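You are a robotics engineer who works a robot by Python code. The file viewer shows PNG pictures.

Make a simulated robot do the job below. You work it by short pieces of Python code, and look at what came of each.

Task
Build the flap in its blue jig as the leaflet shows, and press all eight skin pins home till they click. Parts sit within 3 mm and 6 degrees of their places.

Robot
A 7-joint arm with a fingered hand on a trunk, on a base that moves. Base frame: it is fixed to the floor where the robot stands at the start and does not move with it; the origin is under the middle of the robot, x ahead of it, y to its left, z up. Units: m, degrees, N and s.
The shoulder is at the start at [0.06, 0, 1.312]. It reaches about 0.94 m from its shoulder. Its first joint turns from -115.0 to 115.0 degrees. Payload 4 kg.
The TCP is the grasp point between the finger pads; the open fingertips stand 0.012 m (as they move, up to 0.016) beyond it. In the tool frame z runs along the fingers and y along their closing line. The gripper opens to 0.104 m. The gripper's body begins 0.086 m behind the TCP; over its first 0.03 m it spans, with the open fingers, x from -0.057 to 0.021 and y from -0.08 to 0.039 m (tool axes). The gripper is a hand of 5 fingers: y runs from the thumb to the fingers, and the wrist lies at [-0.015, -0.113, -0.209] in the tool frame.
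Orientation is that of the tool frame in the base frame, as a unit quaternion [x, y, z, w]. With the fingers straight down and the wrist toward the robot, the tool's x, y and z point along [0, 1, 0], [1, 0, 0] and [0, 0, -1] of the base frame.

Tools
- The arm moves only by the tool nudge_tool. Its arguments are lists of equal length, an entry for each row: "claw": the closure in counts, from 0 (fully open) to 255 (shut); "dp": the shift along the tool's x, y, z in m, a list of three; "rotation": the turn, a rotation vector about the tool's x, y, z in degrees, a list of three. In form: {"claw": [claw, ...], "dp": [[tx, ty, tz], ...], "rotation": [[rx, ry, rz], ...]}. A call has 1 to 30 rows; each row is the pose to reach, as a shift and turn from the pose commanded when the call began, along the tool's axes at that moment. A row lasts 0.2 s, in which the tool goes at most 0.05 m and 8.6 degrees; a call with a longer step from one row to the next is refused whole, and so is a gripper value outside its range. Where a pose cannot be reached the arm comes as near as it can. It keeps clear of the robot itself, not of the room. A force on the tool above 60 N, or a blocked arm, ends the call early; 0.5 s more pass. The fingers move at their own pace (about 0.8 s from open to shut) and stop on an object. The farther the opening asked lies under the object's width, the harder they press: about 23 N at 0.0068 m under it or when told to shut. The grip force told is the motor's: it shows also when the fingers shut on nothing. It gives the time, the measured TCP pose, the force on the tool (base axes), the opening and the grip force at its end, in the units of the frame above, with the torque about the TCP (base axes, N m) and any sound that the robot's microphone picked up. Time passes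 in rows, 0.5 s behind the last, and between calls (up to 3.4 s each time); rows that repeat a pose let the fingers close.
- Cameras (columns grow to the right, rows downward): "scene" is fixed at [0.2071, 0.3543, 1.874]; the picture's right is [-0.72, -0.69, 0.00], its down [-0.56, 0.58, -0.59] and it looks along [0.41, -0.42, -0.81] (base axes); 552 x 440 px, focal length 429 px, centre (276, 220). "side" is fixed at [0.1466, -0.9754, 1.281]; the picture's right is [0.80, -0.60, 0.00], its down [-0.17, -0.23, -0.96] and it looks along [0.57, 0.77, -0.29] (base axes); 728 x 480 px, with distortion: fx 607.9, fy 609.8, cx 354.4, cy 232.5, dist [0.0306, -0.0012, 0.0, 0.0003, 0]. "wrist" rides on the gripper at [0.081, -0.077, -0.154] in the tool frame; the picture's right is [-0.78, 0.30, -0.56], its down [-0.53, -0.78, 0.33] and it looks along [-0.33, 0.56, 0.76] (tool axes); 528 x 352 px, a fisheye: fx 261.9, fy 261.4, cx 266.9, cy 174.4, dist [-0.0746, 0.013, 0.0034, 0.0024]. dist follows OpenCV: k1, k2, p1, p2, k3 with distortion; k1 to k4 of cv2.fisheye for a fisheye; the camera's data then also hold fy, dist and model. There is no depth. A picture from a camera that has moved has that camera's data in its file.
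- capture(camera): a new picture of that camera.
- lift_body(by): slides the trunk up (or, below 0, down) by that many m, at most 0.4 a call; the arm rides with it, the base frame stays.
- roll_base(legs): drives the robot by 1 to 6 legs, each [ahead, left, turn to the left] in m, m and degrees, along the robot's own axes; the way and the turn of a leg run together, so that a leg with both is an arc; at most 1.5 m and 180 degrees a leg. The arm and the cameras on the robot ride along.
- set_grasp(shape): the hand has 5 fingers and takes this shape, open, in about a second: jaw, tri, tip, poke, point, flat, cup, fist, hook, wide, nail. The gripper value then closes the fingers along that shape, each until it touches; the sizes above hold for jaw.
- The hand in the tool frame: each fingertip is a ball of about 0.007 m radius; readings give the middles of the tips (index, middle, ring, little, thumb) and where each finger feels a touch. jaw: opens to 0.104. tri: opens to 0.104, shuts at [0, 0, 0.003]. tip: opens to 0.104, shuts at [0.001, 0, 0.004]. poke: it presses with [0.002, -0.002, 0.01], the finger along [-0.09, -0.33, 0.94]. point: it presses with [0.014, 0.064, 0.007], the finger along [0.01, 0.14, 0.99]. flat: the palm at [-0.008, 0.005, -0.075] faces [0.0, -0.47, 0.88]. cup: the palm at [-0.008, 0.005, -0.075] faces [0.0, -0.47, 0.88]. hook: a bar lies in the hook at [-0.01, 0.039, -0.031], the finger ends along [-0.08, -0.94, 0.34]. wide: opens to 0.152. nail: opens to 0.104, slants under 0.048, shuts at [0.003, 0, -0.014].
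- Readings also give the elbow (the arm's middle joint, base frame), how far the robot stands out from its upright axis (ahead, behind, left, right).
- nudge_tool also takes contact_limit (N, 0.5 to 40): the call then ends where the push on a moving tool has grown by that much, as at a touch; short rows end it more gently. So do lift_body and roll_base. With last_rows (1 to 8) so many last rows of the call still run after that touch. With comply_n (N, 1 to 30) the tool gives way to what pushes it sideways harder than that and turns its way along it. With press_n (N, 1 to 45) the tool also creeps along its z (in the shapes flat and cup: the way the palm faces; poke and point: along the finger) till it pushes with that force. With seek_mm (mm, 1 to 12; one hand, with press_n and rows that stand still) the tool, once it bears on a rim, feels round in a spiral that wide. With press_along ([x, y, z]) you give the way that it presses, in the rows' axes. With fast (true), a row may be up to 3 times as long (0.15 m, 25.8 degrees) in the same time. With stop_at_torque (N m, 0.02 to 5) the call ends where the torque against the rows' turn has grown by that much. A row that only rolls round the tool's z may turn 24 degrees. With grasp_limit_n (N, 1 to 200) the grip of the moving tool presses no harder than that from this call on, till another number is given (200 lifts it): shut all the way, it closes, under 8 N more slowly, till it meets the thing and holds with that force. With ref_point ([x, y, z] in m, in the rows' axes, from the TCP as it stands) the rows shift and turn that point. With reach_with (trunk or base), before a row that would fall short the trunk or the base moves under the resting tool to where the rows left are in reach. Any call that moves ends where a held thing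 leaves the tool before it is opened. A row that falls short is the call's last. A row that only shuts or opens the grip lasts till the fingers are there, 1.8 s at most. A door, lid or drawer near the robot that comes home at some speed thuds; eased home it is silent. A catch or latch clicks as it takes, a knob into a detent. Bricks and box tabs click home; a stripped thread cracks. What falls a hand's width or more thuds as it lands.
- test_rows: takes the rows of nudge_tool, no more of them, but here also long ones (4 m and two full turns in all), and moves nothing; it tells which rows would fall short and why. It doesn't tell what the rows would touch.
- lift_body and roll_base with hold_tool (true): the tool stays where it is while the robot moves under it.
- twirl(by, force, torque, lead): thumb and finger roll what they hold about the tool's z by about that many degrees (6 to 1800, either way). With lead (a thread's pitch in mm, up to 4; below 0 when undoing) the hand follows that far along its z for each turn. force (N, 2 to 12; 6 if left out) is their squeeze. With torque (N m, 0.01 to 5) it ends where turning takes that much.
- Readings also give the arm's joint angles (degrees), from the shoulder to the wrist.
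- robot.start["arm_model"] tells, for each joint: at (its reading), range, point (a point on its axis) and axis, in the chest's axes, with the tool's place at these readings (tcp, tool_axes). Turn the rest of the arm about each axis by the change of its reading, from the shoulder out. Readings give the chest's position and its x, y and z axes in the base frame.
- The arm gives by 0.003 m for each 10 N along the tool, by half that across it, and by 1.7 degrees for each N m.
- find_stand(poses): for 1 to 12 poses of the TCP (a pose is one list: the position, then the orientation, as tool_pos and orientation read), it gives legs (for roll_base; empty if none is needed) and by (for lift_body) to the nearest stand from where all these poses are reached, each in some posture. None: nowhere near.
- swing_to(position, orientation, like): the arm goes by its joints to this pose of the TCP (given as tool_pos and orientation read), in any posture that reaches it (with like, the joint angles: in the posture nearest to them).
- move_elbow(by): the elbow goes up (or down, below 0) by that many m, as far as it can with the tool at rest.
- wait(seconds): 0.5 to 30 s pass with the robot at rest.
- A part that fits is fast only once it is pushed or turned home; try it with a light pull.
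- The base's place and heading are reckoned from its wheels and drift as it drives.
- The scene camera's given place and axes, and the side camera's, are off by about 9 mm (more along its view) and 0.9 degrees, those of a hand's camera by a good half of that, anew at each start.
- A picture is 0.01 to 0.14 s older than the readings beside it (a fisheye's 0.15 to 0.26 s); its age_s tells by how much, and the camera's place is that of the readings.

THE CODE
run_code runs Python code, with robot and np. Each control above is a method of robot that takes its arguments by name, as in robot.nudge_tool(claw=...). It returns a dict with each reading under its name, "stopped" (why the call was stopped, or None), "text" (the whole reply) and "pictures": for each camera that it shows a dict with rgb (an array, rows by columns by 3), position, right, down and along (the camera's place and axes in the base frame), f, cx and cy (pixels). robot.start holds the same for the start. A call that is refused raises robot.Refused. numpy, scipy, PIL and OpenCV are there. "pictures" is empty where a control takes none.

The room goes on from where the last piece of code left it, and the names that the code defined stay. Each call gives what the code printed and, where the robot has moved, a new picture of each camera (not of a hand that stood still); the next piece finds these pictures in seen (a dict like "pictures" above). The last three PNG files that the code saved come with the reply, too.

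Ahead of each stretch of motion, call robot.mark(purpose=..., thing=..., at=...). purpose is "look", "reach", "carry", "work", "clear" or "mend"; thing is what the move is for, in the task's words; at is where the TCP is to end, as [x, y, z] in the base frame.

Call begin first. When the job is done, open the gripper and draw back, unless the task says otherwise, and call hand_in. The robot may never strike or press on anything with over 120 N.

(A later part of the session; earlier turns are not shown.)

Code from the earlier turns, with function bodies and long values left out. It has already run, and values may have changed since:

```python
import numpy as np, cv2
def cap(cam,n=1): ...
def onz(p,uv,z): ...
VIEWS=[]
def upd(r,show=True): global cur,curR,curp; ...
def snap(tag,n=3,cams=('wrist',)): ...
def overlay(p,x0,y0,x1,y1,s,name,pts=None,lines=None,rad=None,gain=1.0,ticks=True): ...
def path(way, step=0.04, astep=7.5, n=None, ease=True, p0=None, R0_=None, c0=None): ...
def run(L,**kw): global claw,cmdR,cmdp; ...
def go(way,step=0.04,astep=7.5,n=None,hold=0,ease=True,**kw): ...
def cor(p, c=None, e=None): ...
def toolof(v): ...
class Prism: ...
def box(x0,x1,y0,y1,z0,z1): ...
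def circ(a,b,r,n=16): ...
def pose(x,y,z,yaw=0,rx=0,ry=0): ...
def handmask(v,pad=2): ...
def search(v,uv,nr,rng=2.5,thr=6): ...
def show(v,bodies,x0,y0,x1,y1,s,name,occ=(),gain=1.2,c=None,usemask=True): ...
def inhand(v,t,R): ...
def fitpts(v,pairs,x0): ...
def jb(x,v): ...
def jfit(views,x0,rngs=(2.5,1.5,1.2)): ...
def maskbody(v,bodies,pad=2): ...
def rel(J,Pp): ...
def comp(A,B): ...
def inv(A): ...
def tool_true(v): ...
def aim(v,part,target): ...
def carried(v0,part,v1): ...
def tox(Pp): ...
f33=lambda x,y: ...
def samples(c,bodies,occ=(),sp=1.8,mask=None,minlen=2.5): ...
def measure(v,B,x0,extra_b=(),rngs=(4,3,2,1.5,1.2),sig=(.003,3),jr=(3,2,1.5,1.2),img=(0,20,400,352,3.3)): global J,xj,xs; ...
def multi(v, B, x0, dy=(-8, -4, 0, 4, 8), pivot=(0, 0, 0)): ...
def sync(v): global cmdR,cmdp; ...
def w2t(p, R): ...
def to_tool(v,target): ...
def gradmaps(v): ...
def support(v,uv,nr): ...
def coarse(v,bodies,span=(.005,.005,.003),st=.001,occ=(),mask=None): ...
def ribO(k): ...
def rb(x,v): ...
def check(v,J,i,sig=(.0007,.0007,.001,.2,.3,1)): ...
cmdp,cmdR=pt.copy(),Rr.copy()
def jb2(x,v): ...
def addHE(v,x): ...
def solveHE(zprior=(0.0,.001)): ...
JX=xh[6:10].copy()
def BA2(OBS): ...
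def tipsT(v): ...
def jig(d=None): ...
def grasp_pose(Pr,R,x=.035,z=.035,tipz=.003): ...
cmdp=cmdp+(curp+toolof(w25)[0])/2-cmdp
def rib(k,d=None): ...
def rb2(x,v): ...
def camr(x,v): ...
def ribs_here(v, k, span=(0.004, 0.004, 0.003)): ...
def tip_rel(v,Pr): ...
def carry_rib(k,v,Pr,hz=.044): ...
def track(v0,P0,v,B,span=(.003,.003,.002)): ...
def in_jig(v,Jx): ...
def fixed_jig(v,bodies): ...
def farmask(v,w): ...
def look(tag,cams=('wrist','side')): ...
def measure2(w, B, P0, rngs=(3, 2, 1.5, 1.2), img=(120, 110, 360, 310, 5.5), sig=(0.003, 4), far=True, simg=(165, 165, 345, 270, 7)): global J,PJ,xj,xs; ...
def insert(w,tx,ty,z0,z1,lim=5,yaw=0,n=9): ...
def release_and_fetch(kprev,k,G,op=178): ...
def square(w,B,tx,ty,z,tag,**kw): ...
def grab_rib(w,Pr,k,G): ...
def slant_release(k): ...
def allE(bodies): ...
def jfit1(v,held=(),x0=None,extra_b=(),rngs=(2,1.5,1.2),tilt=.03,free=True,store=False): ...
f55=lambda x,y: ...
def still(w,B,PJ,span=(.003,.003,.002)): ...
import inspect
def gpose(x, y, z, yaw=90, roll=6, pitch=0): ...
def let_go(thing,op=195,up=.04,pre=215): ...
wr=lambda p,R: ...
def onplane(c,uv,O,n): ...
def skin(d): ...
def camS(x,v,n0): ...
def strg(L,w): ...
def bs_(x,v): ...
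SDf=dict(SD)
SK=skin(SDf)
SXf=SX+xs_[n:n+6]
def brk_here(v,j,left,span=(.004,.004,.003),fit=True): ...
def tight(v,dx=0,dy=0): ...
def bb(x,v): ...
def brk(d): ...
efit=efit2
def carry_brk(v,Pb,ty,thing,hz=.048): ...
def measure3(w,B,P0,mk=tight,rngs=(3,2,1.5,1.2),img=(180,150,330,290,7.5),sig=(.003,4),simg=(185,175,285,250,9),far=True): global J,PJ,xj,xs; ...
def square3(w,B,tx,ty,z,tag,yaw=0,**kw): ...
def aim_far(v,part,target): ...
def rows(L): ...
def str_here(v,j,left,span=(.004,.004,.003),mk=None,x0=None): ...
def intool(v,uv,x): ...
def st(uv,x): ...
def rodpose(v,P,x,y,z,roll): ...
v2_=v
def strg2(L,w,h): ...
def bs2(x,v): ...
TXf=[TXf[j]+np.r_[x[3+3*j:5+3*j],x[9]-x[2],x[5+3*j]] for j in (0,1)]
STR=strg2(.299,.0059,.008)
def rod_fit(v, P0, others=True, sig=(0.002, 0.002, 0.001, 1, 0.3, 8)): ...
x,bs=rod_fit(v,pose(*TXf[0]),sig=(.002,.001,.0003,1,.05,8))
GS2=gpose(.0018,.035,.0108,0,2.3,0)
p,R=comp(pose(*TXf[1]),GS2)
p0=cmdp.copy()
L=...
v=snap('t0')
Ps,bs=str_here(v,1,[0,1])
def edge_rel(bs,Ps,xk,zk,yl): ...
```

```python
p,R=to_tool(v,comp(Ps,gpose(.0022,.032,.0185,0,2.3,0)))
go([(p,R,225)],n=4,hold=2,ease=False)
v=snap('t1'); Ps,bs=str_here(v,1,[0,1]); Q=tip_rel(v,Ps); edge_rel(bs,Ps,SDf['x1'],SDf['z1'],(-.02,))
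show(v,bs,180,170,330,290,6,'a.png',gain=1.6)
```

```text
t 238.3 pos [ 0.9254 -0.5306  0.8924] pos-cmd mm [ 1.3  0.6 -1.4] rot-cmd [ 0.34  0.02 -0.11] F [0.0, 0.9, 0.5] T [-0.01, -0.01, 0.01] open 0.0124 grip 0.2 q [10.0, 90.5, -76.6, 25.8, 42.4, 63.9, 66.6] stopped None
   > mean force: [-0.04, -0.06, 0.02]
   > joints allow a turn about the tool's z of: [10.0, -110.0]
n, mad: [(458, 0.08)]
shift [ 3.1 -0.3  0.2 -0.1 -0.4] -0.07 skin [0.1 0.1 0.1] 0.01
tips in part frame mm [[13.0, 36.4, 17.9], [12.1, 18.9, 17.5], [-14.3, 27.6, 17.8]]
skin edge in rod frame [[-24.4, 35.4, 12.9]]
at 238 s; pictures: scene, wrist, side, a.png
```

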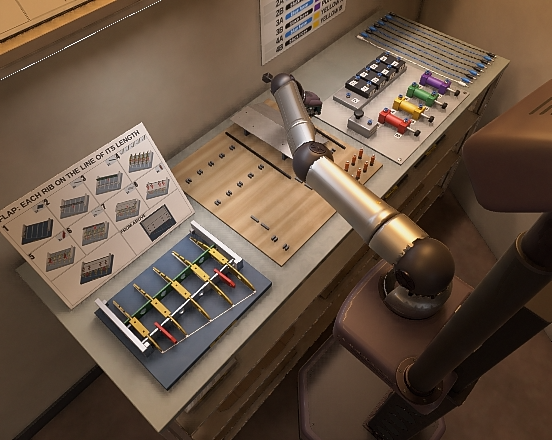

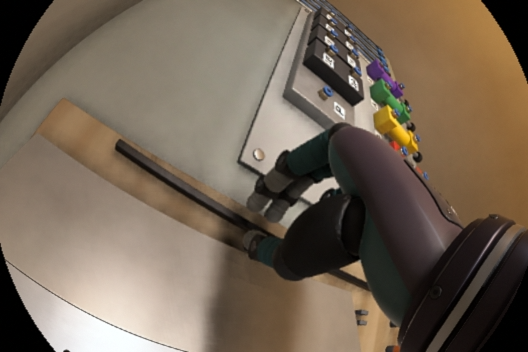

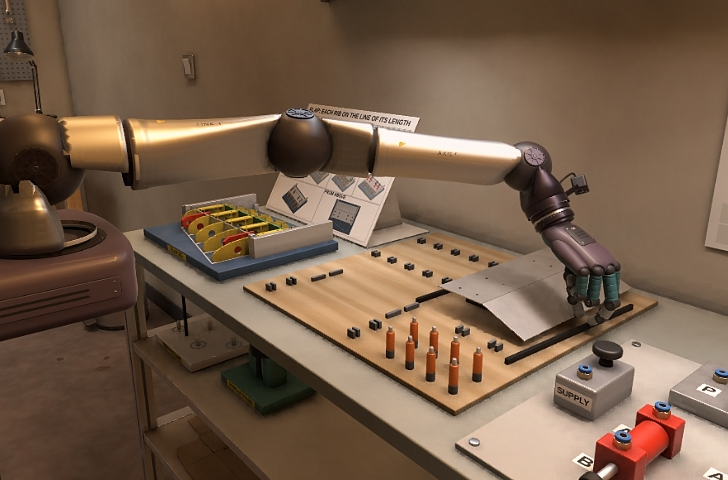

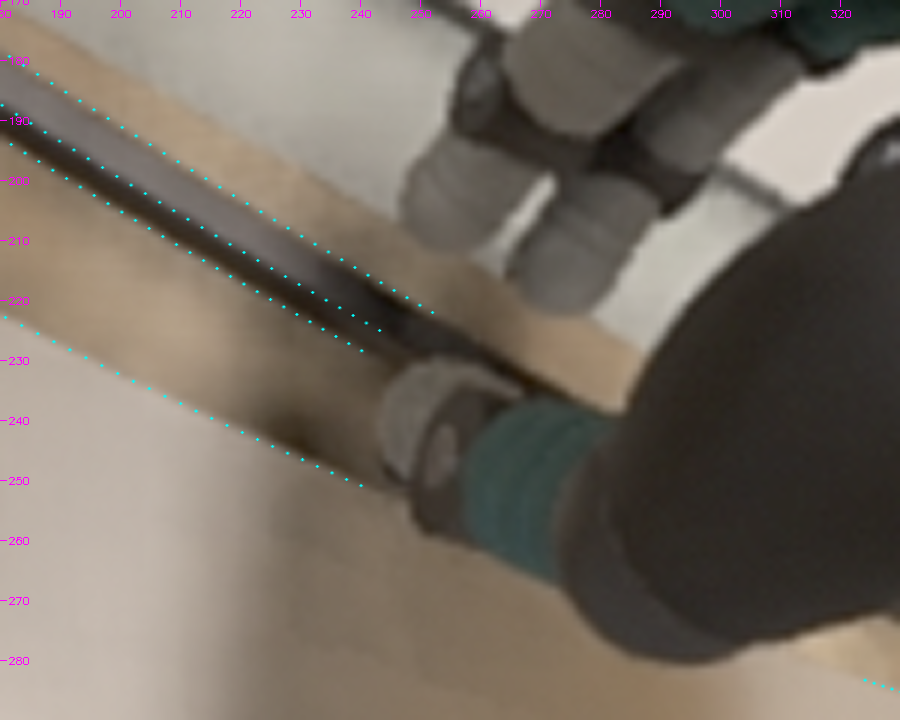

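```python
show(v,bs,0,110,400,352,3,'a.png',gain=1.4)
v0_=VIEWS[-2]
for vv in (v0_,v): print(vv['tp'],toolof(vv)[0],tool_true(vv)[0])
for sp in (.004,.006):
    Ps2,bs2_=str_here(v,1,[0,1],span=(sp,sp,.004)); tip_rel(v,Ps2)
```

```text
[ 0.9296 -0.5326  0.9085] [ 0.9306 -0.5353  0.9061] [ 0.9306 -0.5353  0.9061]
[ 0.9254 -0.5306  0.8924] [ 0.925  -0.5319  0.8914] [ 0.925  -0.5319  0.8914]
n, mad: [(458, 0.08)]
shift [ 3.1 -0.3  0.2 -0.1 -0.4] -0.07 skin [0.1 0.1 0.1] 0.01
tips in part frame mm [[13.0, 36.4, 17.9], [12.1, 18.9, 17.5], [-14.3, 27.6, 17.8]]
n, mad: [(458, 0.08)]
shift [ 3.1 -0.3  0.2 -0.1 -0.4] -0.07 skin [0.1 0.1 0.1] 0.01
tips in part frame mm [[13.0, 36.4, 17.9], [12.1, 18.9, 17.5], [-14.3, 27.6, 17.8]]
at 238 s; pictures: a.png
```

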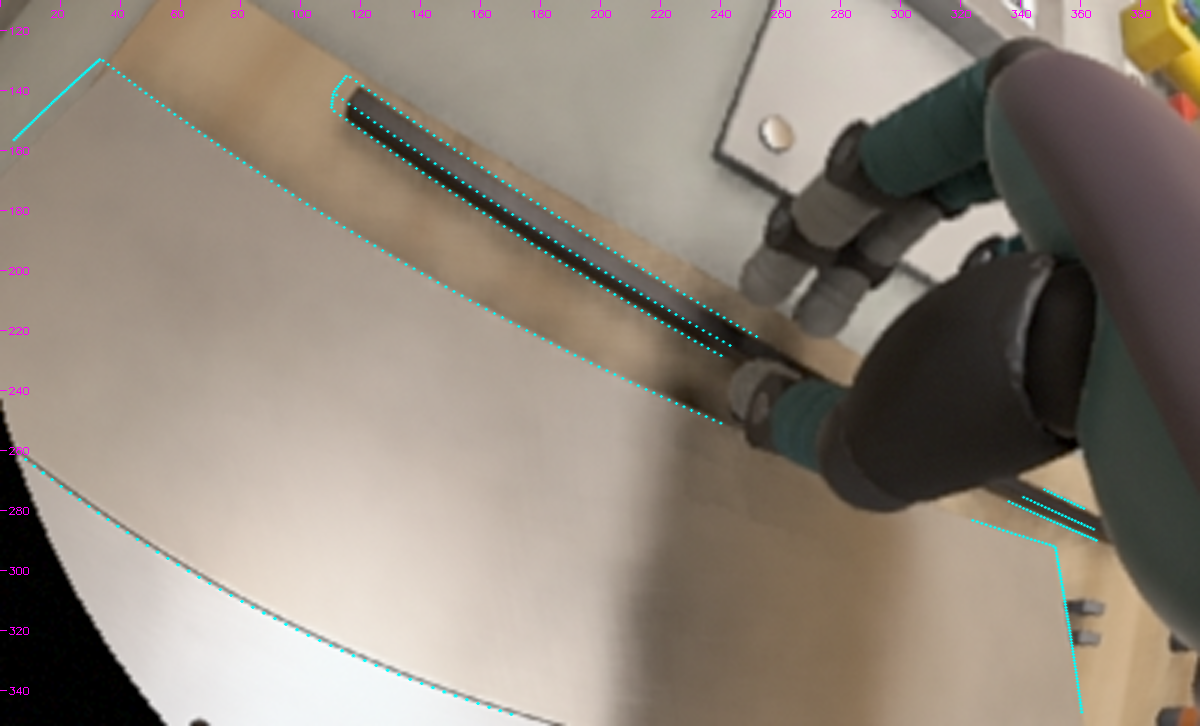

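```python
p0=cmdp+[0,-.0025,0]
L=[(p0-[0,0,z],cmdR,225) for z in (.001,.004,.007,.009,.0105,.012,.0135,.015)]
r=run(L,contact_limit=2)
v=snap('t2')
TXs=TXf[1].copy()
def str_here(v,j,left,d0=(0,0,0),span=(.002,.004,.003)):
    def b(x,v): return [(STR,pose(*(TXf[i]+np.r_[x[:3],0]+(np.r_[x[3:5],0,x[5]] if i==j else 0)))) for i in left]+[(SK,pose(*(SXf+np.r_[x[:3],0,0,0]+np.r_[x[6:9],x[9],0,0])))]
    d=np.array(d0)+coarse(v,b(np.r_[d0,np.zeros(7)],v),span=span); d[0]=d0[0]
    x=efit([v],b,np.r_[d,np.zeros(7)],[.0015]*3+[.0008,.0008,.5]+[.0005]*3+[.2],rngs=(4,3,2,1.5,1.2))
    print('shift',np.round(x[:5]*1e3,1),np.round(x[5],2),'skin',np.round(x[6:9]*1e3,1),np.round(x[9],2)); return b(x,v)[left.index(j)][1],b(x,v)
Ps,bs=str_here(v,1,[0,1]); Q=tip_rel(v,Ps); edge_rel(bs,Ps,SDf['x1'],SDf['z1'],(-.02,))
show(v,bs,90,110,390,310,4,'a.png',gain=1.5)
```

```text
t 240.3 pos [ 0.9252 -0.5328  0.8827] pos-cmd mm [0. 0. 0.] rot-cmd [ 0.34  0.02 -0.11] F [0.5, 0.5, 1.8] T [0.02, 0.01, -0.01] open 0.0124 grip 0.0 q [10.9, 91.5, -76.3, 24.3, 42.1, 63.6, 67.4] stopped stopped in row 8: the force on the tool changed by as much as was asked; the commanded pose now lies on the row's line, as far along as the tool got
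   > touch: [-, -, -, -, [0.0041, -0.018, 0.0118]]
   > joints allow a turn about the tool's z of: [0.0, -110.0]
   > stopped in row 8: the force on the tool changed by as much as was asked; the commanded pose now lies on the row's line, as far along as the tool got
n, mad: [(423, 0.08)]
shift [-0.7  0.2  0.5 -1.4 -0.4] -0.14 skin [0.5 0.2 0.2] -0.06
tips in part frame mm [[15.0, 40.0, 8.3], [14.2, 22.5, 7.9], [-12.8, 32.3, 8.4]]
skin edge in rod frame [[-24.6, 36.8, 13.0]]
at 240 s; pictures: scene, wrist, side, a.png
```

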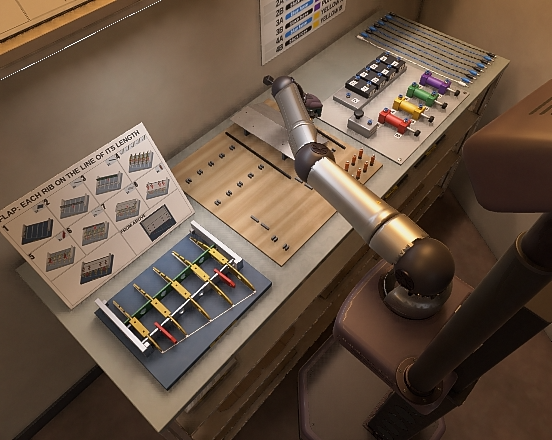

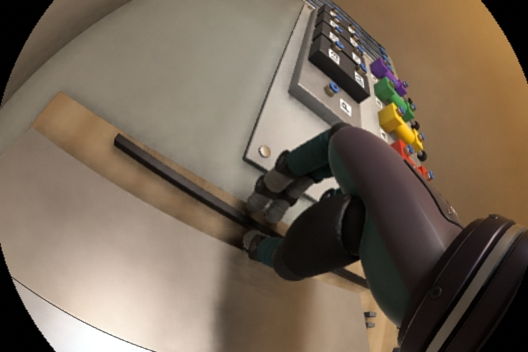

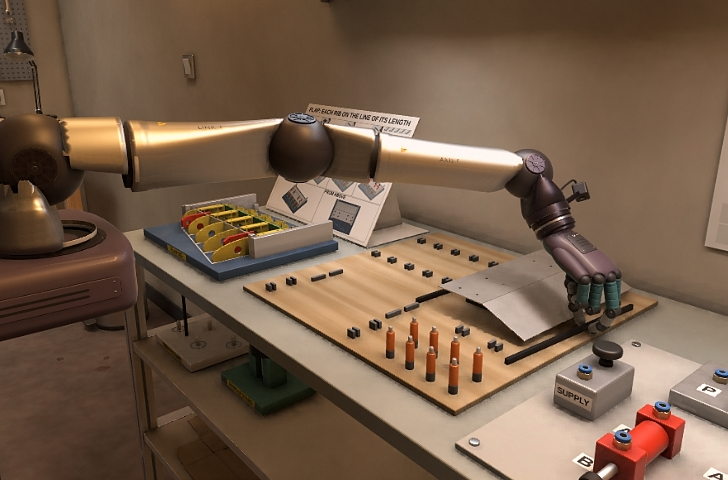

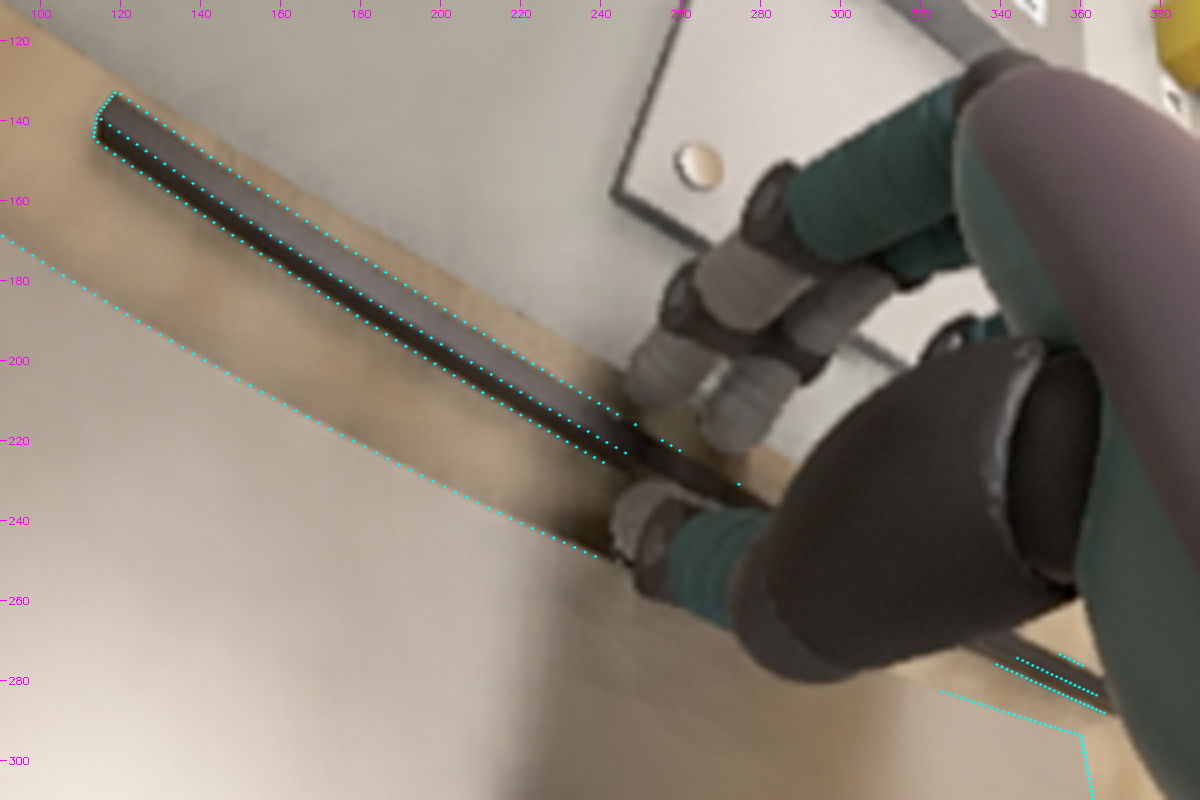

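```python
R=comp(Ps,gpose(0,0,0,0,1.0,0))[1]@tool_true(v)[1].T@cmdR
p=cmdp+[0,.0003,-.0006]
run([(p,R,235)]+[(p,R,255)]*7,grasp_limit_n=7)
vs_=snap('gs1'); Ps,bs=str_here(vs_,1,[0,1]); Q=tip_rel(vs_,Ps)
show(vs_,bs,90,110,390,310,4,'a.png',gain=1.5)
```

```text
t 242.2 pos [ 0.9254 -0.5336  0.8809] pos-cmd mm [ 0.2 -1.1 -1.2] rot-cmd [ 0.01 -0.01 -0.23] F [0.2, -0.1, 1.1] T [0.05, 0.0, -0.02] open 0.0069 grip 7.1 q [11.7, 91.5, -75.9, 23.2, 42.4, 64.3, 67.2] stopped None
   > mean force: [0.05, -0.06, 0.14]
   > touch: [[0.0079, 0.0028, 0.0026], [-0.0085, 0.003, 0.0031], -, -, [0.0013, -0.0034, 0.0033]]
   > joints allow a turn about the tool's z of: [0.0, -110.0]
n, mad: [(395, 0.13)]
shift [ 0.6 -1.4  1.6 -1.7 -1.3] 0.52 skin [ 0.7  0.5 -0.4] 0.05
tips in part frame mm [[8.7, 40.5, 6.9], [9.6, 24.2, 8.2], [-8.4, 31.7, 8.1]]
at 242 s; pictures: scene, wrist, side, a.png
```

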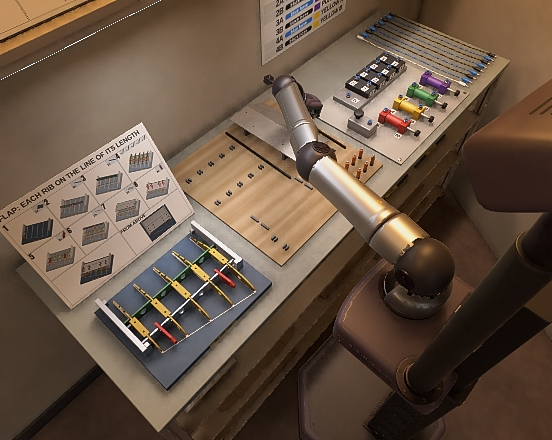

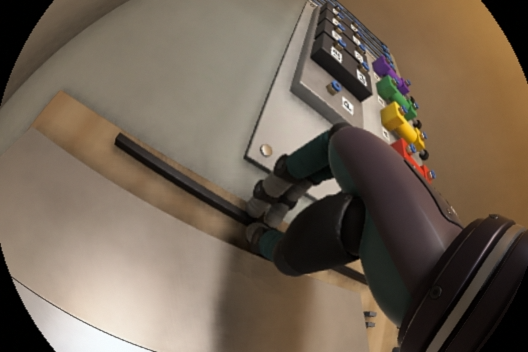

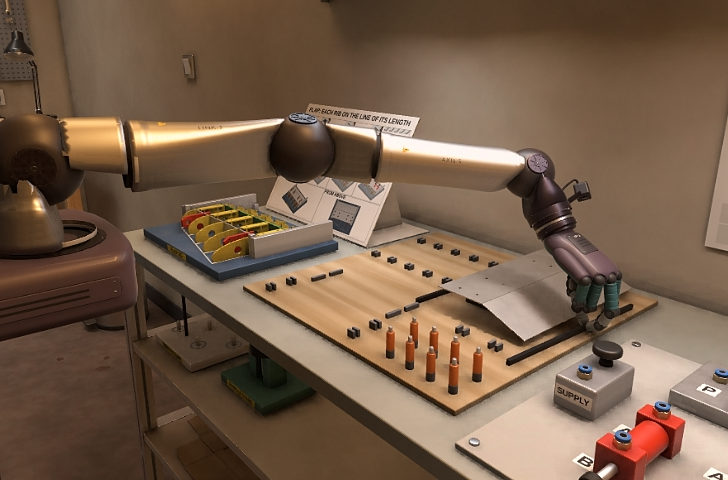

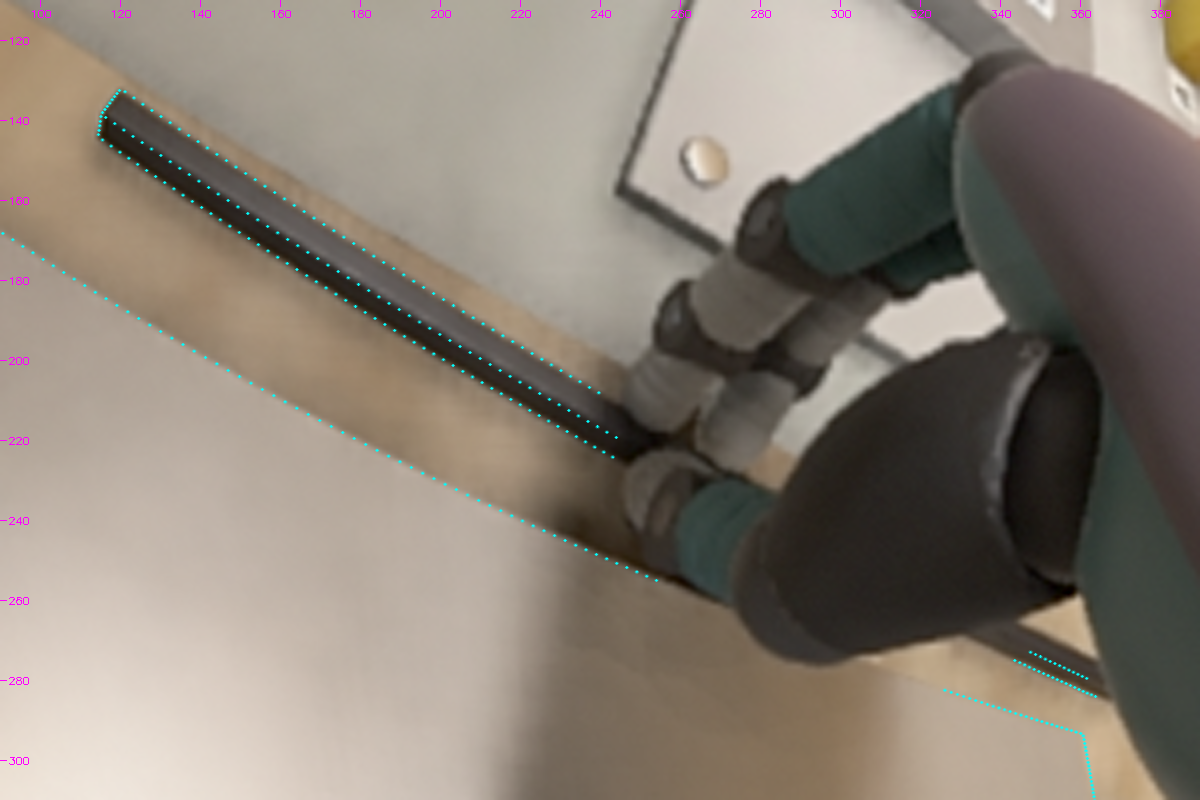

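```python
tg=comp(pose(*JX),pose(.1216,.032,.017))[0]
robot.mark(purpose='carry',thing='black stringer (right)',at=[float(a) for a in tg])
p0=cmdp.copy()
run([(p0+[-z*.1,0,z],cmdR,255) for z in (.003,.009,.017,.025,.033,.039,.039,.039)])
v=look('t3'); P0=carried(vs_,Ps,v); print(v['tips'])
show(v,[(STR,P0)],90,110,390,310,4,'a.png',gain=1.5); show(v['far'][0],[(STR,P0)],490,270,660,360,6,'b.png')
```

```text
t 244.3 pos [ 0.9208 -0.5337  0.9209] pos-cmd mm [0. 0. 0.] rot-cmd [ 0.01 -0.01 -0.23] F [-0.4, 0.9, -0.3] T [-0.01, -0.03, 0.01] open 0.0 grip 6.0 q [9.9, 87.4, -75.2, 27.5, 41.7, 65.0, 63.7] stopped stopped in row 8: the held thing left the tool; the commanded pose is now the measured one
   > mean force: [-0.11, 0.46, 0.23]
   > joints allow a turn about the tool's z of: [10.0, -110.0]
   > stopped in row 8: the held thing left the tool; the commanded pose is now the measured one
[[ 0.0085  0.0045  0.0056]
 [-0.0086  0.0044  0.0042]
 [-0.0248 -0.0066 -0.0557]
 [-0.0365 -0.0078 -0.0618]
 [-0.0005 -0.007   0.0031]]
at 245 s; pictures: scene, wrist, side, a.png, b.png
```

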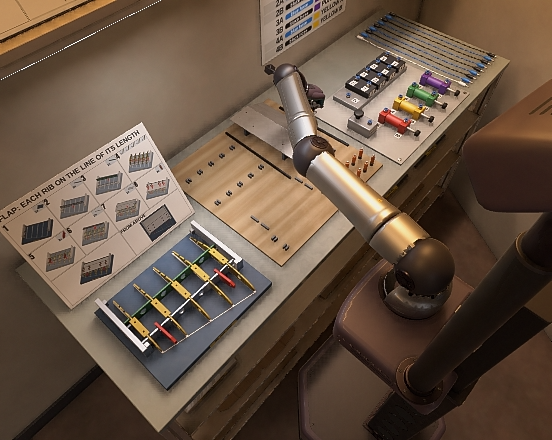

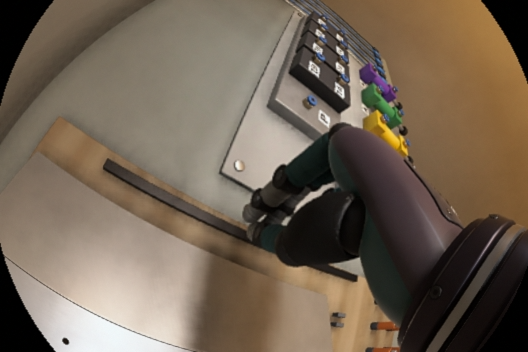

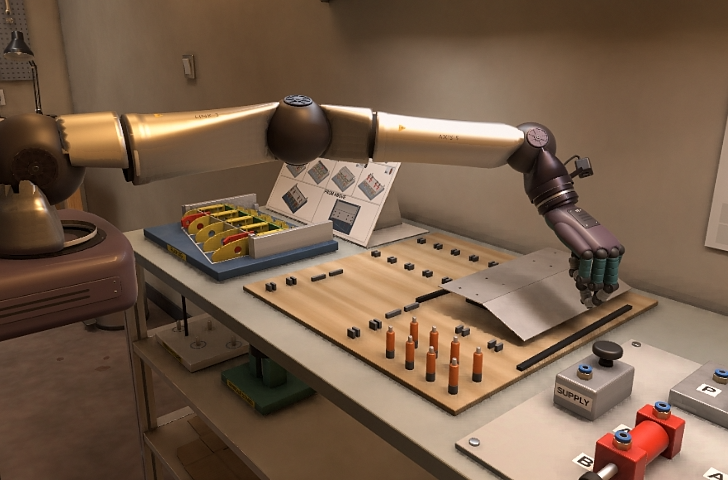

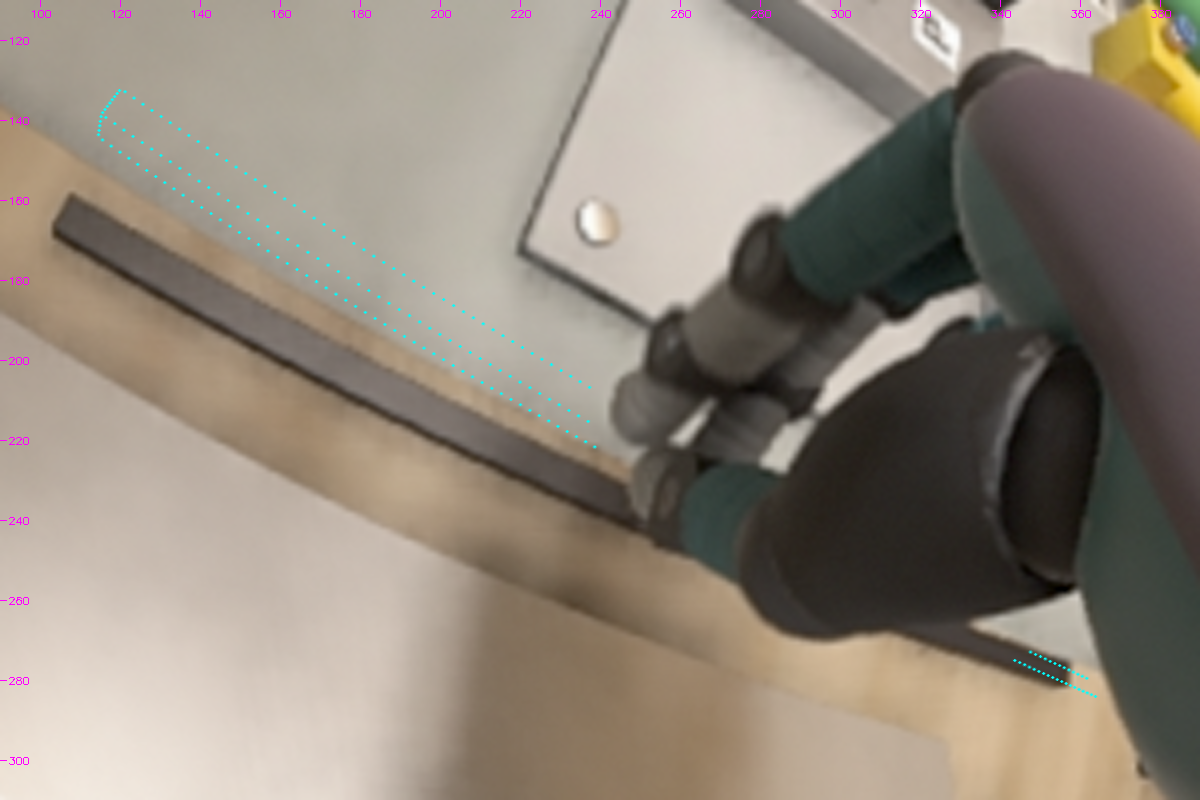

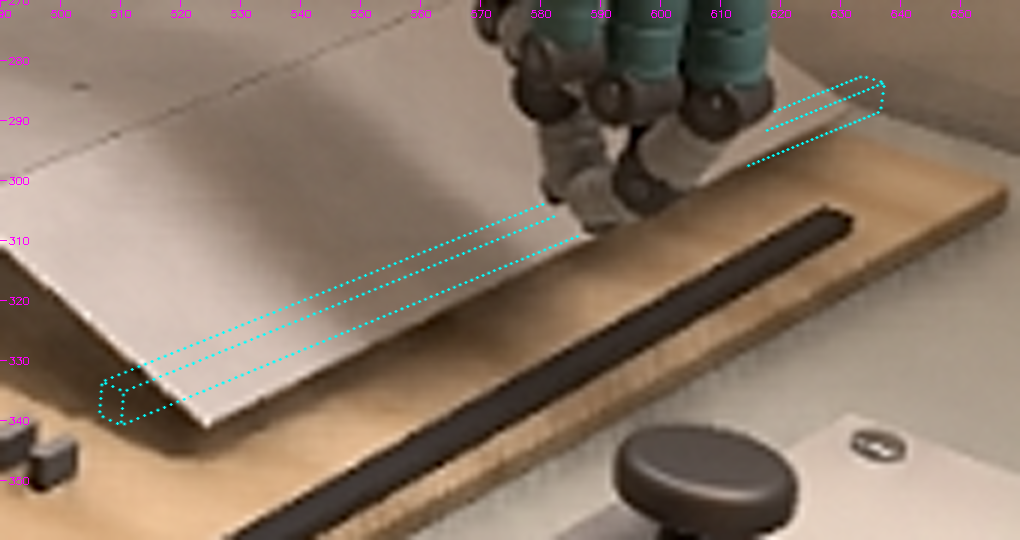

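```python
vt3=v; STRL=strg2(.299,.008,.0059)
sn=cap('side',6); sn['cam']='side'; sn['mask']=farmask(sn,vt3); vt3.pop('mask',None)
a=onz(cor(vt3),(106,163.5),.8755); b=onz(cor(vt3),(356,277.5),.8755); print(a,b,np.linalg.norm(a-b))
x0=np.r_[(a+b)[:2]/2,.8699,-90+np.degrees(np.arctan2(*(a-b)[1::-1]))]
BOARD=[box(0,.5,0,.5,-.006,0)]; BO=np.array([.6139,-.5616,.8699,2.5])
def b_(x,v): return [(STRL,pose(*x[:4])),(SK,pose(*SXf)),([box(0,.5,0,.5,-x[11],0)],pose(x[7],x[8],x[2],x[9]))]
VS=[sn,vt3]
x=efit(VS,b_,np.r_[x0,0,0,0,BO[[0,1,3]],0,.006],[.003,.003,.0005,1]+[.001]*3+[.003,.003,.3,.001,.002],cam=lambda x,v:camS(x,v,4),rngs=(3,2,1.5,1.2),names='x y z yaw cx cy cz bx by byaw - bt')
TL=x[:4].copy(); BO=np.r_[x[7:9],x[2],x[9]]; BT=x[11]
Pl=pose(*TL); E=pose(*BO)[0]+np.array([[t,0,0] for t in (.14,.2,.25,.3,.35,.42)])@pose(*BO)[1].T; print('board edge in rod frame',np.round((E-Pl[0])@Pl[1]*1e3,1).tolist())
edge_rel([(SK,pose(*SXf))],Pl,SDf['x1'],SDf['z1'],(-.149,-.08,-.05,-.02,.05))
show(vt3,b_(x,vt3),30,100,390,310,3.3,'a.png',gain=1.5,c=camS(x,vt3,4)); show(sn,b_(x,sn),440,270,670,420,5,'b.png')
```

```text
[ 1.0417 -0.5306  0.8755] [ 0.75   -0.5504  0.8755] 0.2923726629646429
n, mad: [(1269, 0.32), (598, 0.11)]
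x 0.8956(0.0003), y -0.5394(0.0001), z 0.8692(0.0001), yaw -86.3537(0.0329), cx 0.0023(0.0002), cy 0.0008(0.0000), cz -0.0018(0.0001), bx 0.6126(0.0002), by -0.5639(0.0002), byaw 2.5652(0.0270), - 0.0000(0.0010), bt 0.0002(0.0001)
board edge in rod frame [[9.1, -144.1, 0.0], [10.2, -84.1, 0.0], [11.2, -34.1, 0.0], [12.1, 15.9, 0.0], [13.1, 65.9, 0.0], [14.4, 135.9, 0.0]]
skin edge in rod frame [[-32.5, -92.7, 13.4], [-30.8, -23.7, 13.4], [-30.1, 6.3, 13.4], [-29.4, 36.3, 13.4], [-27.7, 106.3, 13.4]]
at 245 s; pictures: a.png, b.png
```

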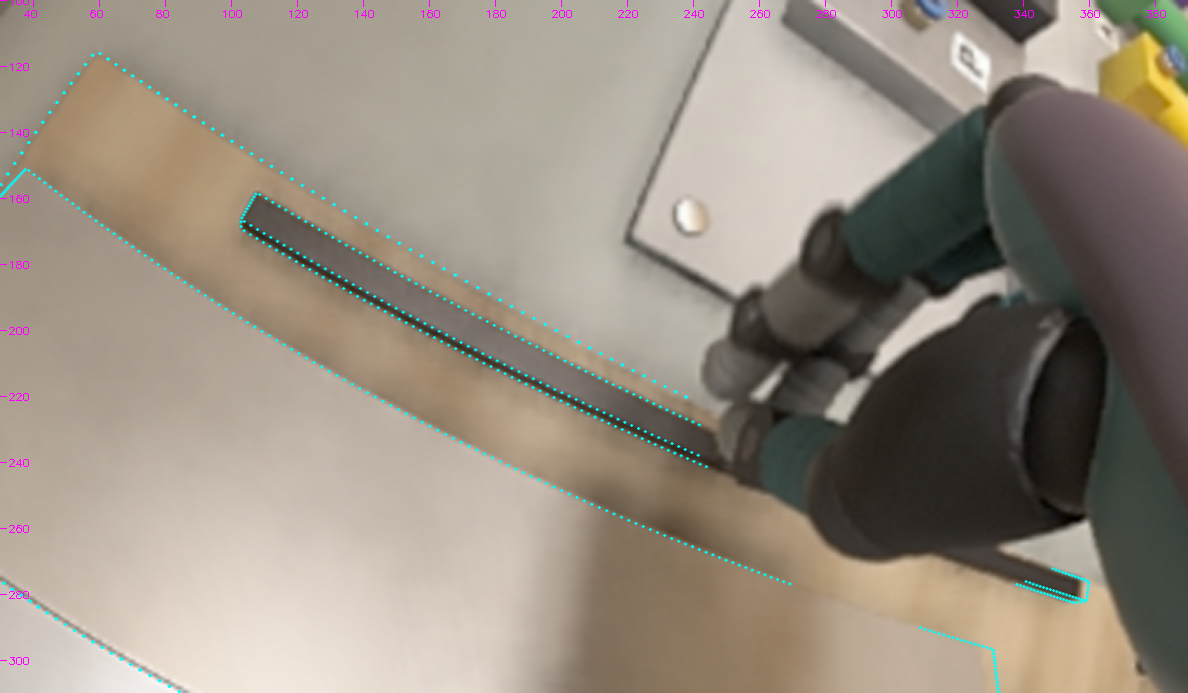

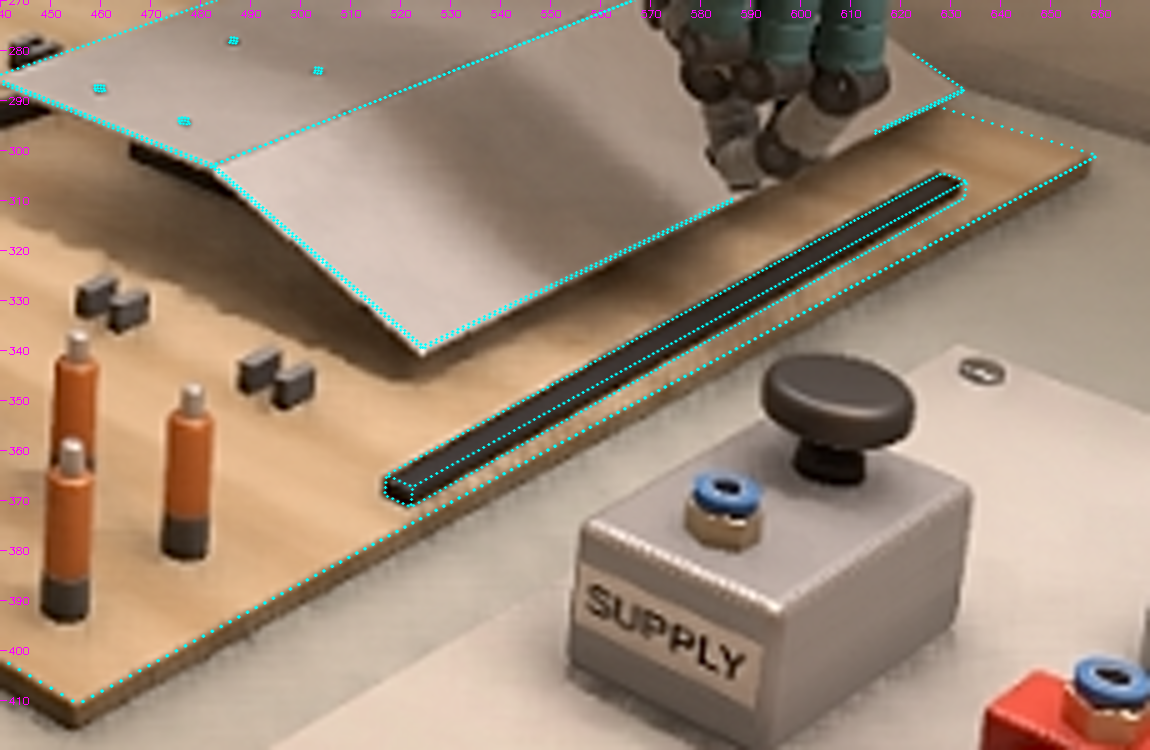

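```python
def sim_roll(pathmm,mub,mup,r,err,edge=12.,steps=5000,speed=10.):
    # mm, N; many cases at once (arrays)
    N=len(mub); W=.39; m=W/9810; I=m*(64+36)/12*1.; dt=1e-4
    P=np.array(pathmm,float); s=np.r_[0,np.cumsum(np.linalg.norm(np.diff(P,axis=0),axis=1))]; T=s[-1]/60.+.15
    q=np.zeros((N,3)); q[:,1]=2.98; u=np.zeros((N,3)); C=np.array([[-4,-3],[4,-3],[4,3],[-4,3.]]); k=8.; c=.02
    tg=np.zeros((N,4)); tb=np.zeros(N); prev=None
    for it in range(int(T/dt)):
        a=min(it*dt*60.,s[-1]); B=np.stack([np.interp(a,s,P[:,0])+err[:,0],np.interp(a,s,P[:,1])+err[:,1]],1); vB=np.zeros_like(B) if prev is None else (B-prev)/dt; prev=B
        cs,sn_=np.cos(q[:,2]),np.sin(q[:,2]); F=np.zeros((N,3)); F[:,1]=-W
        for j in range(4):
            rx=cs*C[j,0]-sn_*C[j,1]; rz=sn_*C[j,0]+cs*C[j,1]; pen=-(q[:,1]+rz); vx=u[:,0]-u[:,2]*rz; vz=u[:,1]+u[:,2]*rx
            fn=np.where(pen>0,np.maximum(k*pen-c*vz,0),0); tg[:,j]=np.clip(tg[:,j]+vx*dt,-mub*fn/k,mub*fn/k); ft=np.clip(-k*tg[:,j]-c*vx,-mub*fn,mub*fn)
            F+=np.stack([ft,fn,rx*fn-rz*ft],1)
        d=B-q[:,:2]; lx=cs*d[:,0]+sn_*d[:,1]; lz=-sn_*d[:,0]+cs*d[:,1]; px,pz=np.clip(lx,-4,4),np.clip(lz,-3,3)
        rx=cs*px-sn_*pz; rz=sn_*px+cs*pz; nx,nz=rx-d[:,0],rz-d[:,1]; L_=np.hypot(nx,nz)+1e-9; nx/=L_; nz/=L_; pen=r-L_
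        vx=u[:,0]-u[:,2]*rz-vB[:,0]; vz=u[:,1]+u[:,2]*rx-vB[:,1]; vn=vx*nx+vz*nz; vt=-vx*nz+vz*nx; kb=2.
        fn=np.where(pen>0,np.maximum(kb*pen-.01*vn,0),0); tb=np.clip(tb+vt*dt,-mup*fn/kb,mup*fn/kb); ft=np.clip(-kb*tb-.01*vt,-mup*fn,mup*fn)
        fx=fn*nx-ft*nz; fz=fn*nz+ft*nx; F+=np.stack([fx,fz,rx*fz-rz*fx],1)
        u+=F/np.array([m,m,I])*dt; q+=u*dt
    return q
import itertools
cases=np.array(list(itertools.product((.6,.8,1.0),(1.0,1.5),(5.4,6.5),(-1,0,1),(-.3,.7))))
def trial(pm):
    q=sim_roll(pm,cases[:,0],cases[:,1],cases[:,2],cases[:,3:5]); th=-np.degrees(q[:,2]); up=abs(th-90)<15
    print(pm,'| upright',[(mu,round(float(up[cases[:,0]==mu].mean()),2)) for mu in (.6,.8,1.0)],'flat',round(float((th<45).mean()),2),'over',round(float((th>105).mean()),2),'x',np.round(np.percentile(q[up,0],[10,50,90]),1) if up.any() else None)
for pm in ([(-11,9.3),(-2,9.3),(-5,13)],[(-11,9.3),(-8,9.3),(-5,12),(-1,12.5),(-3,15)],[(-11,9.3),(-9,9.3),(-5,11.5),(-2,12),(-4,15)],[(-11,9.3),(-8.5,9.3),(-1,13.5),(-1,16)],[(-11,9.3),(-9,9.3),(0,13),(-1,16)]):
    trial(pm)
```

```text
[(-11, 9.3), (-2, 9.3), (-5, 13)] | upright [(0.6, 0.0), (0.8, 0.0), (1.0, 0.0)] flat 1.0 over 0.0 x None
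[(-11, 9.3), (-8, 9.3), (-5, 12), (-1, 12.5), (-3, 15)] | upright [(0.6, 0.0), (0.8, 0.08), (1.0, 0.08)] flat 0.94 over 0.0 x [7.  7.2 7.5]
[(-11, 9.3), (-9, 9.3), (-5, 11.5), (-2, 12), (-4, 15)] | upright [(0.6, 0.0), (0.8, 0.0), (1.0, 0.0)] flat 1.0 over 0.0 x None
[(-11, 9.3), (-8.5, 9.3), (-1, 13.5), (-1, 16)] | upright [(0.6, 0.0), (0.8, 0.71), (1.0, 0.75)] flat 0.51 over 0.0 x [7.  7.  8.8]
[(-11, 9.3), (-9, 9.3), (0, 13), (-1, 16)] | upright [(0.6, 0.21), (0.8, 0.46), (1.0, 0.62)] flat 0.57 over 0.0 x [7.  7.7 9.4]
at 245 s; pictures: none, as the robot has not moved
```

```python
src=inspect.getsource(sim_roll).replace('edge=12.,','hw=4.,hh=3.,').replace('q[:,1]=2.98','q[:,1]=hh-.02').replace('[[-4,-3],[4,-3],[4,3],[-4,3.]]','[[-hw,-hh],[hw,-hh],[hw,hh],[-hw,hh]]').replace('np.clip(lx,-4,4),np.clip(lz,-3,3)','np.clip(lx,-hw,hw),np.clip(lz,-hh,hh)').replace('def sim_roll','def sim2')
exec(src)
mb=(.3,.4,.5,.6,.7,.8,1.0); mp=(.5,.8,1.0,1.2,1.5,2.)
for zc,xe in ((8.2,-4.3),(9.2,-4.3)):
    cs_=np.array(list(itertools.product(mb,mp)))
    q=sim2([(-10,zc),(xe,zc)],cs_[:,0],cs_[:,1],np.full(len(cs_),5.8),np.zeros((len(cs_),2)),hw=3.,hh=4.)
    th=-np.degrees(q[:,2]); piv=q[:,0]+np.cos(q[:,2])*3+np.sin(q[:,2])*4-3
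    print('z',zc,'tilt/slide; rows mu_board',mb,'cols mu_pad',mp)
    for i in range(len(mb)): print(mb[i],['%2d/%.1f'%(a,b) for a,b in zip(th[i*len(mp):(i+1)*len(mp)],piv[i*len(mp):(i+1)*len(mp)])])
# tilt seen in picture s3, fitted about the front lower edge
v3_=[a for a in VIEWS if a['tag']=='s3'][0]
def b3(x,v): return [(STR,comp(pose(*x[3:6]),comp(pose(*(TXf[0]+[0,.0003,0,-.05])),comp(pose(-.00295+x[0],0,0,x[1]),comp(pose(0,0,0,0,0,x[2]),pose(.00295,0,0)))))),(SK,pose(*(SXf+np.r_[x[3:6],0,0,0])))]
x=efit([v3_],b3,[0,0,-28,0,.003,.001],[.001,.3,8,.001,.001,.001],rngs=(2,1.5,1.2),names='slide yaw tilt cx cy cz'); show(v3_,b3(x,v3_),110,45,210,125,8,'a.png',gain=2)
```

```text
z 8.2 tilt/slide; rows mu_board (0.3, 0.4, 0.5, 0.6, 0.7, 0.8, 1.0) cols mu_pad (0.5, 0.8, 1.0, 1.2, 1.5, 2.0)
0.3 [' 0/5.0', ' 0/5.0', ' 0/5.0', ' 0/5.0', ' 0/5.0', ' 0/5.0']
0.4 [' 0/4.5', ' 0/4.8', ' 0/4.8', ' 0/4.8', ' 0/4.8', ' 0/4.8']
0.5 ['36/0.3', '15/2.6', ' 0/4.5', ' 0/4.5', ' 0/4.5', ' 0/4.5']
0.6 ['38/0.1', '29/0.2', '23/0.2', '23/0.2', '23/0.2', '23/0.2']
0.7 ['38/0.1', '29/0.2', '23/0.2', '23/0.2', '23/0.2', '23/0.2']
0.8 ['38/0.1', '29/0.2', '23/0.2', '23/0.2', '23/0.2', '23/0.2']
1.0 ['38/0.1', '29/0.2', '23/0.2', '23/0.2', '23/0.2', '23/0.2']
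z 9.2 tilt/slide; rows mu_board (0.3, 0.4, 0.5, 0.6, 0.7, 0.8, 1.0) cols mu_pad (0.5, 0.8, 1.0, 1.2, 1.5, 2.0)
0.3 [' 0/4.9', ' 0/4.9', ' 0/4.9', ' 0/4.9', ' 0/4.9', ' 0/4.9']
0.4 [' 0/4.7', ' 0/4.7', ' 0/4.7', ' 0/4.7', ' 0/4.7', ' 0/4.7']
0.5 ['89/0.4', '29/0.6', ' 0/4.5', ' 0/4.5', ' 0/4.5', ' 0/4.5']
0.6 ['89/0.3', '32/0.1', '27/0.1', '22/0.2', '22/0.2', '22/0.2']
0.7 ['90/0.2', '32/0.1', '27/0.1', '22/0.2', '22/0.2', '22/0.2']
0.8 ['90/0.2', '32/0.1', '27/0.1', '22/0.2', '22/0.2', '22/0.2']
1.0 ['90/0.1', '32/0.1', '27/0.1', '22/0.2', '22/0.2', '22/0.2']
n, mad: [(731, 0.34)]
slide 0.0007(0.0002), yaw -0.1877(0.0805), tilt -35.1318(0.7278), cx -0.0002(0.0003), cy 0.0032(0.0003), cz 0.0013(0.0002)
at 245 s; pictures: a.png
```

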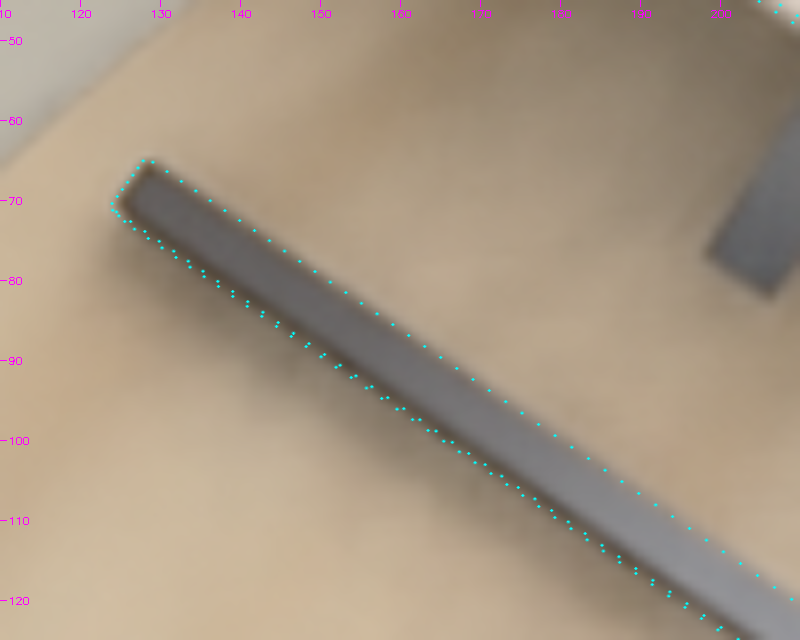

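```python
robot.mark(purpose='mend',thing='black stringer (right)',at=[.90,-.539,.885])
r=robot.set_grasp(shape='nail'); upd(r); claw=0
p=np.array([.905,-.5388,.918]); R=comp(Pl,gpose(0,0,0,0,0,0))[1]
go([(p,R,205)],n=5,hold=3)
vn=look('n0'); print(vn['tips'])
overlay(vn,215,110,365,300,5.5,'a.png',gain=1.6); overlay(vn['far'][0],555,245,635,325,12,'b.png',gain=1.6)
```

```text
clock: 245.6
tool_pos: [0.9208, -0.5337, 0.9208]
orientation: [1.0, -0.011, 0.001, 0.012]
force: [0.0, -0.2, -0.4]
torque: [-0.03, 0.02, 0.0]
opening: 0.0992
grip_force: 0.1
shape: nail
fingertips: [[0.002, 0.0582, 0.0034], [-0.0089, -0.0056, -0.0451], [-0.0248, -0.0066, -0.0557], [-0.0366, -0.008, -0.0628], [-0.0004, -0.0547, 0.0026]]
joint angles: [9.9, 87.4, -75.2, 27.5, 41.7, 65.0, 63.7]
elbow: [0.6274, -0.2079, 1.1565]
trunk travel left (down, up): [-0.72, 0.27]
robot x, y, heading: [0.2195, -0.1449, 0.1]
stands out: [0.741, 0.276, 0.276, 0.455]
chest position: [0.2238, -0.1455, 1.1399]
chest axes: [[1.0, -0.0014, -0.0024], [0.0014, 1.0, 0.0002], [0.0024, -0.0002, 1.0]]
t 247.8 pos [ 0.9042 -0.5379  0.9173] pos-cmd mm [-0.8  0.9 -0.7] rot-cmd [-0.34 -0.13  0.02] F [0.1, 0.5, -1.1] T [-0.02, -0.03, 0.03] open 0.0227 grip 3.7 q [6.4, 84.8, -71.9, 39.0, 43.4, 57.2, 53.3] stopped None
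   > mean force: [0.15, -0.29, -0.23]
   > joints allow a turn about the tool's z of: [20.0, -110.0]
[[ 0.0033  0.0165 -0.0141]
 [-0.0086 -0.0039 -0.0481]
 [-0.0248 -0.0066 -0.0557]
 [-0.0366 -0.008  -0.0628]
 [ 0.0028 -0.0207 -0.0161]]
at 248 s; pictures: scene, wrist, side, a.png, b.png
```

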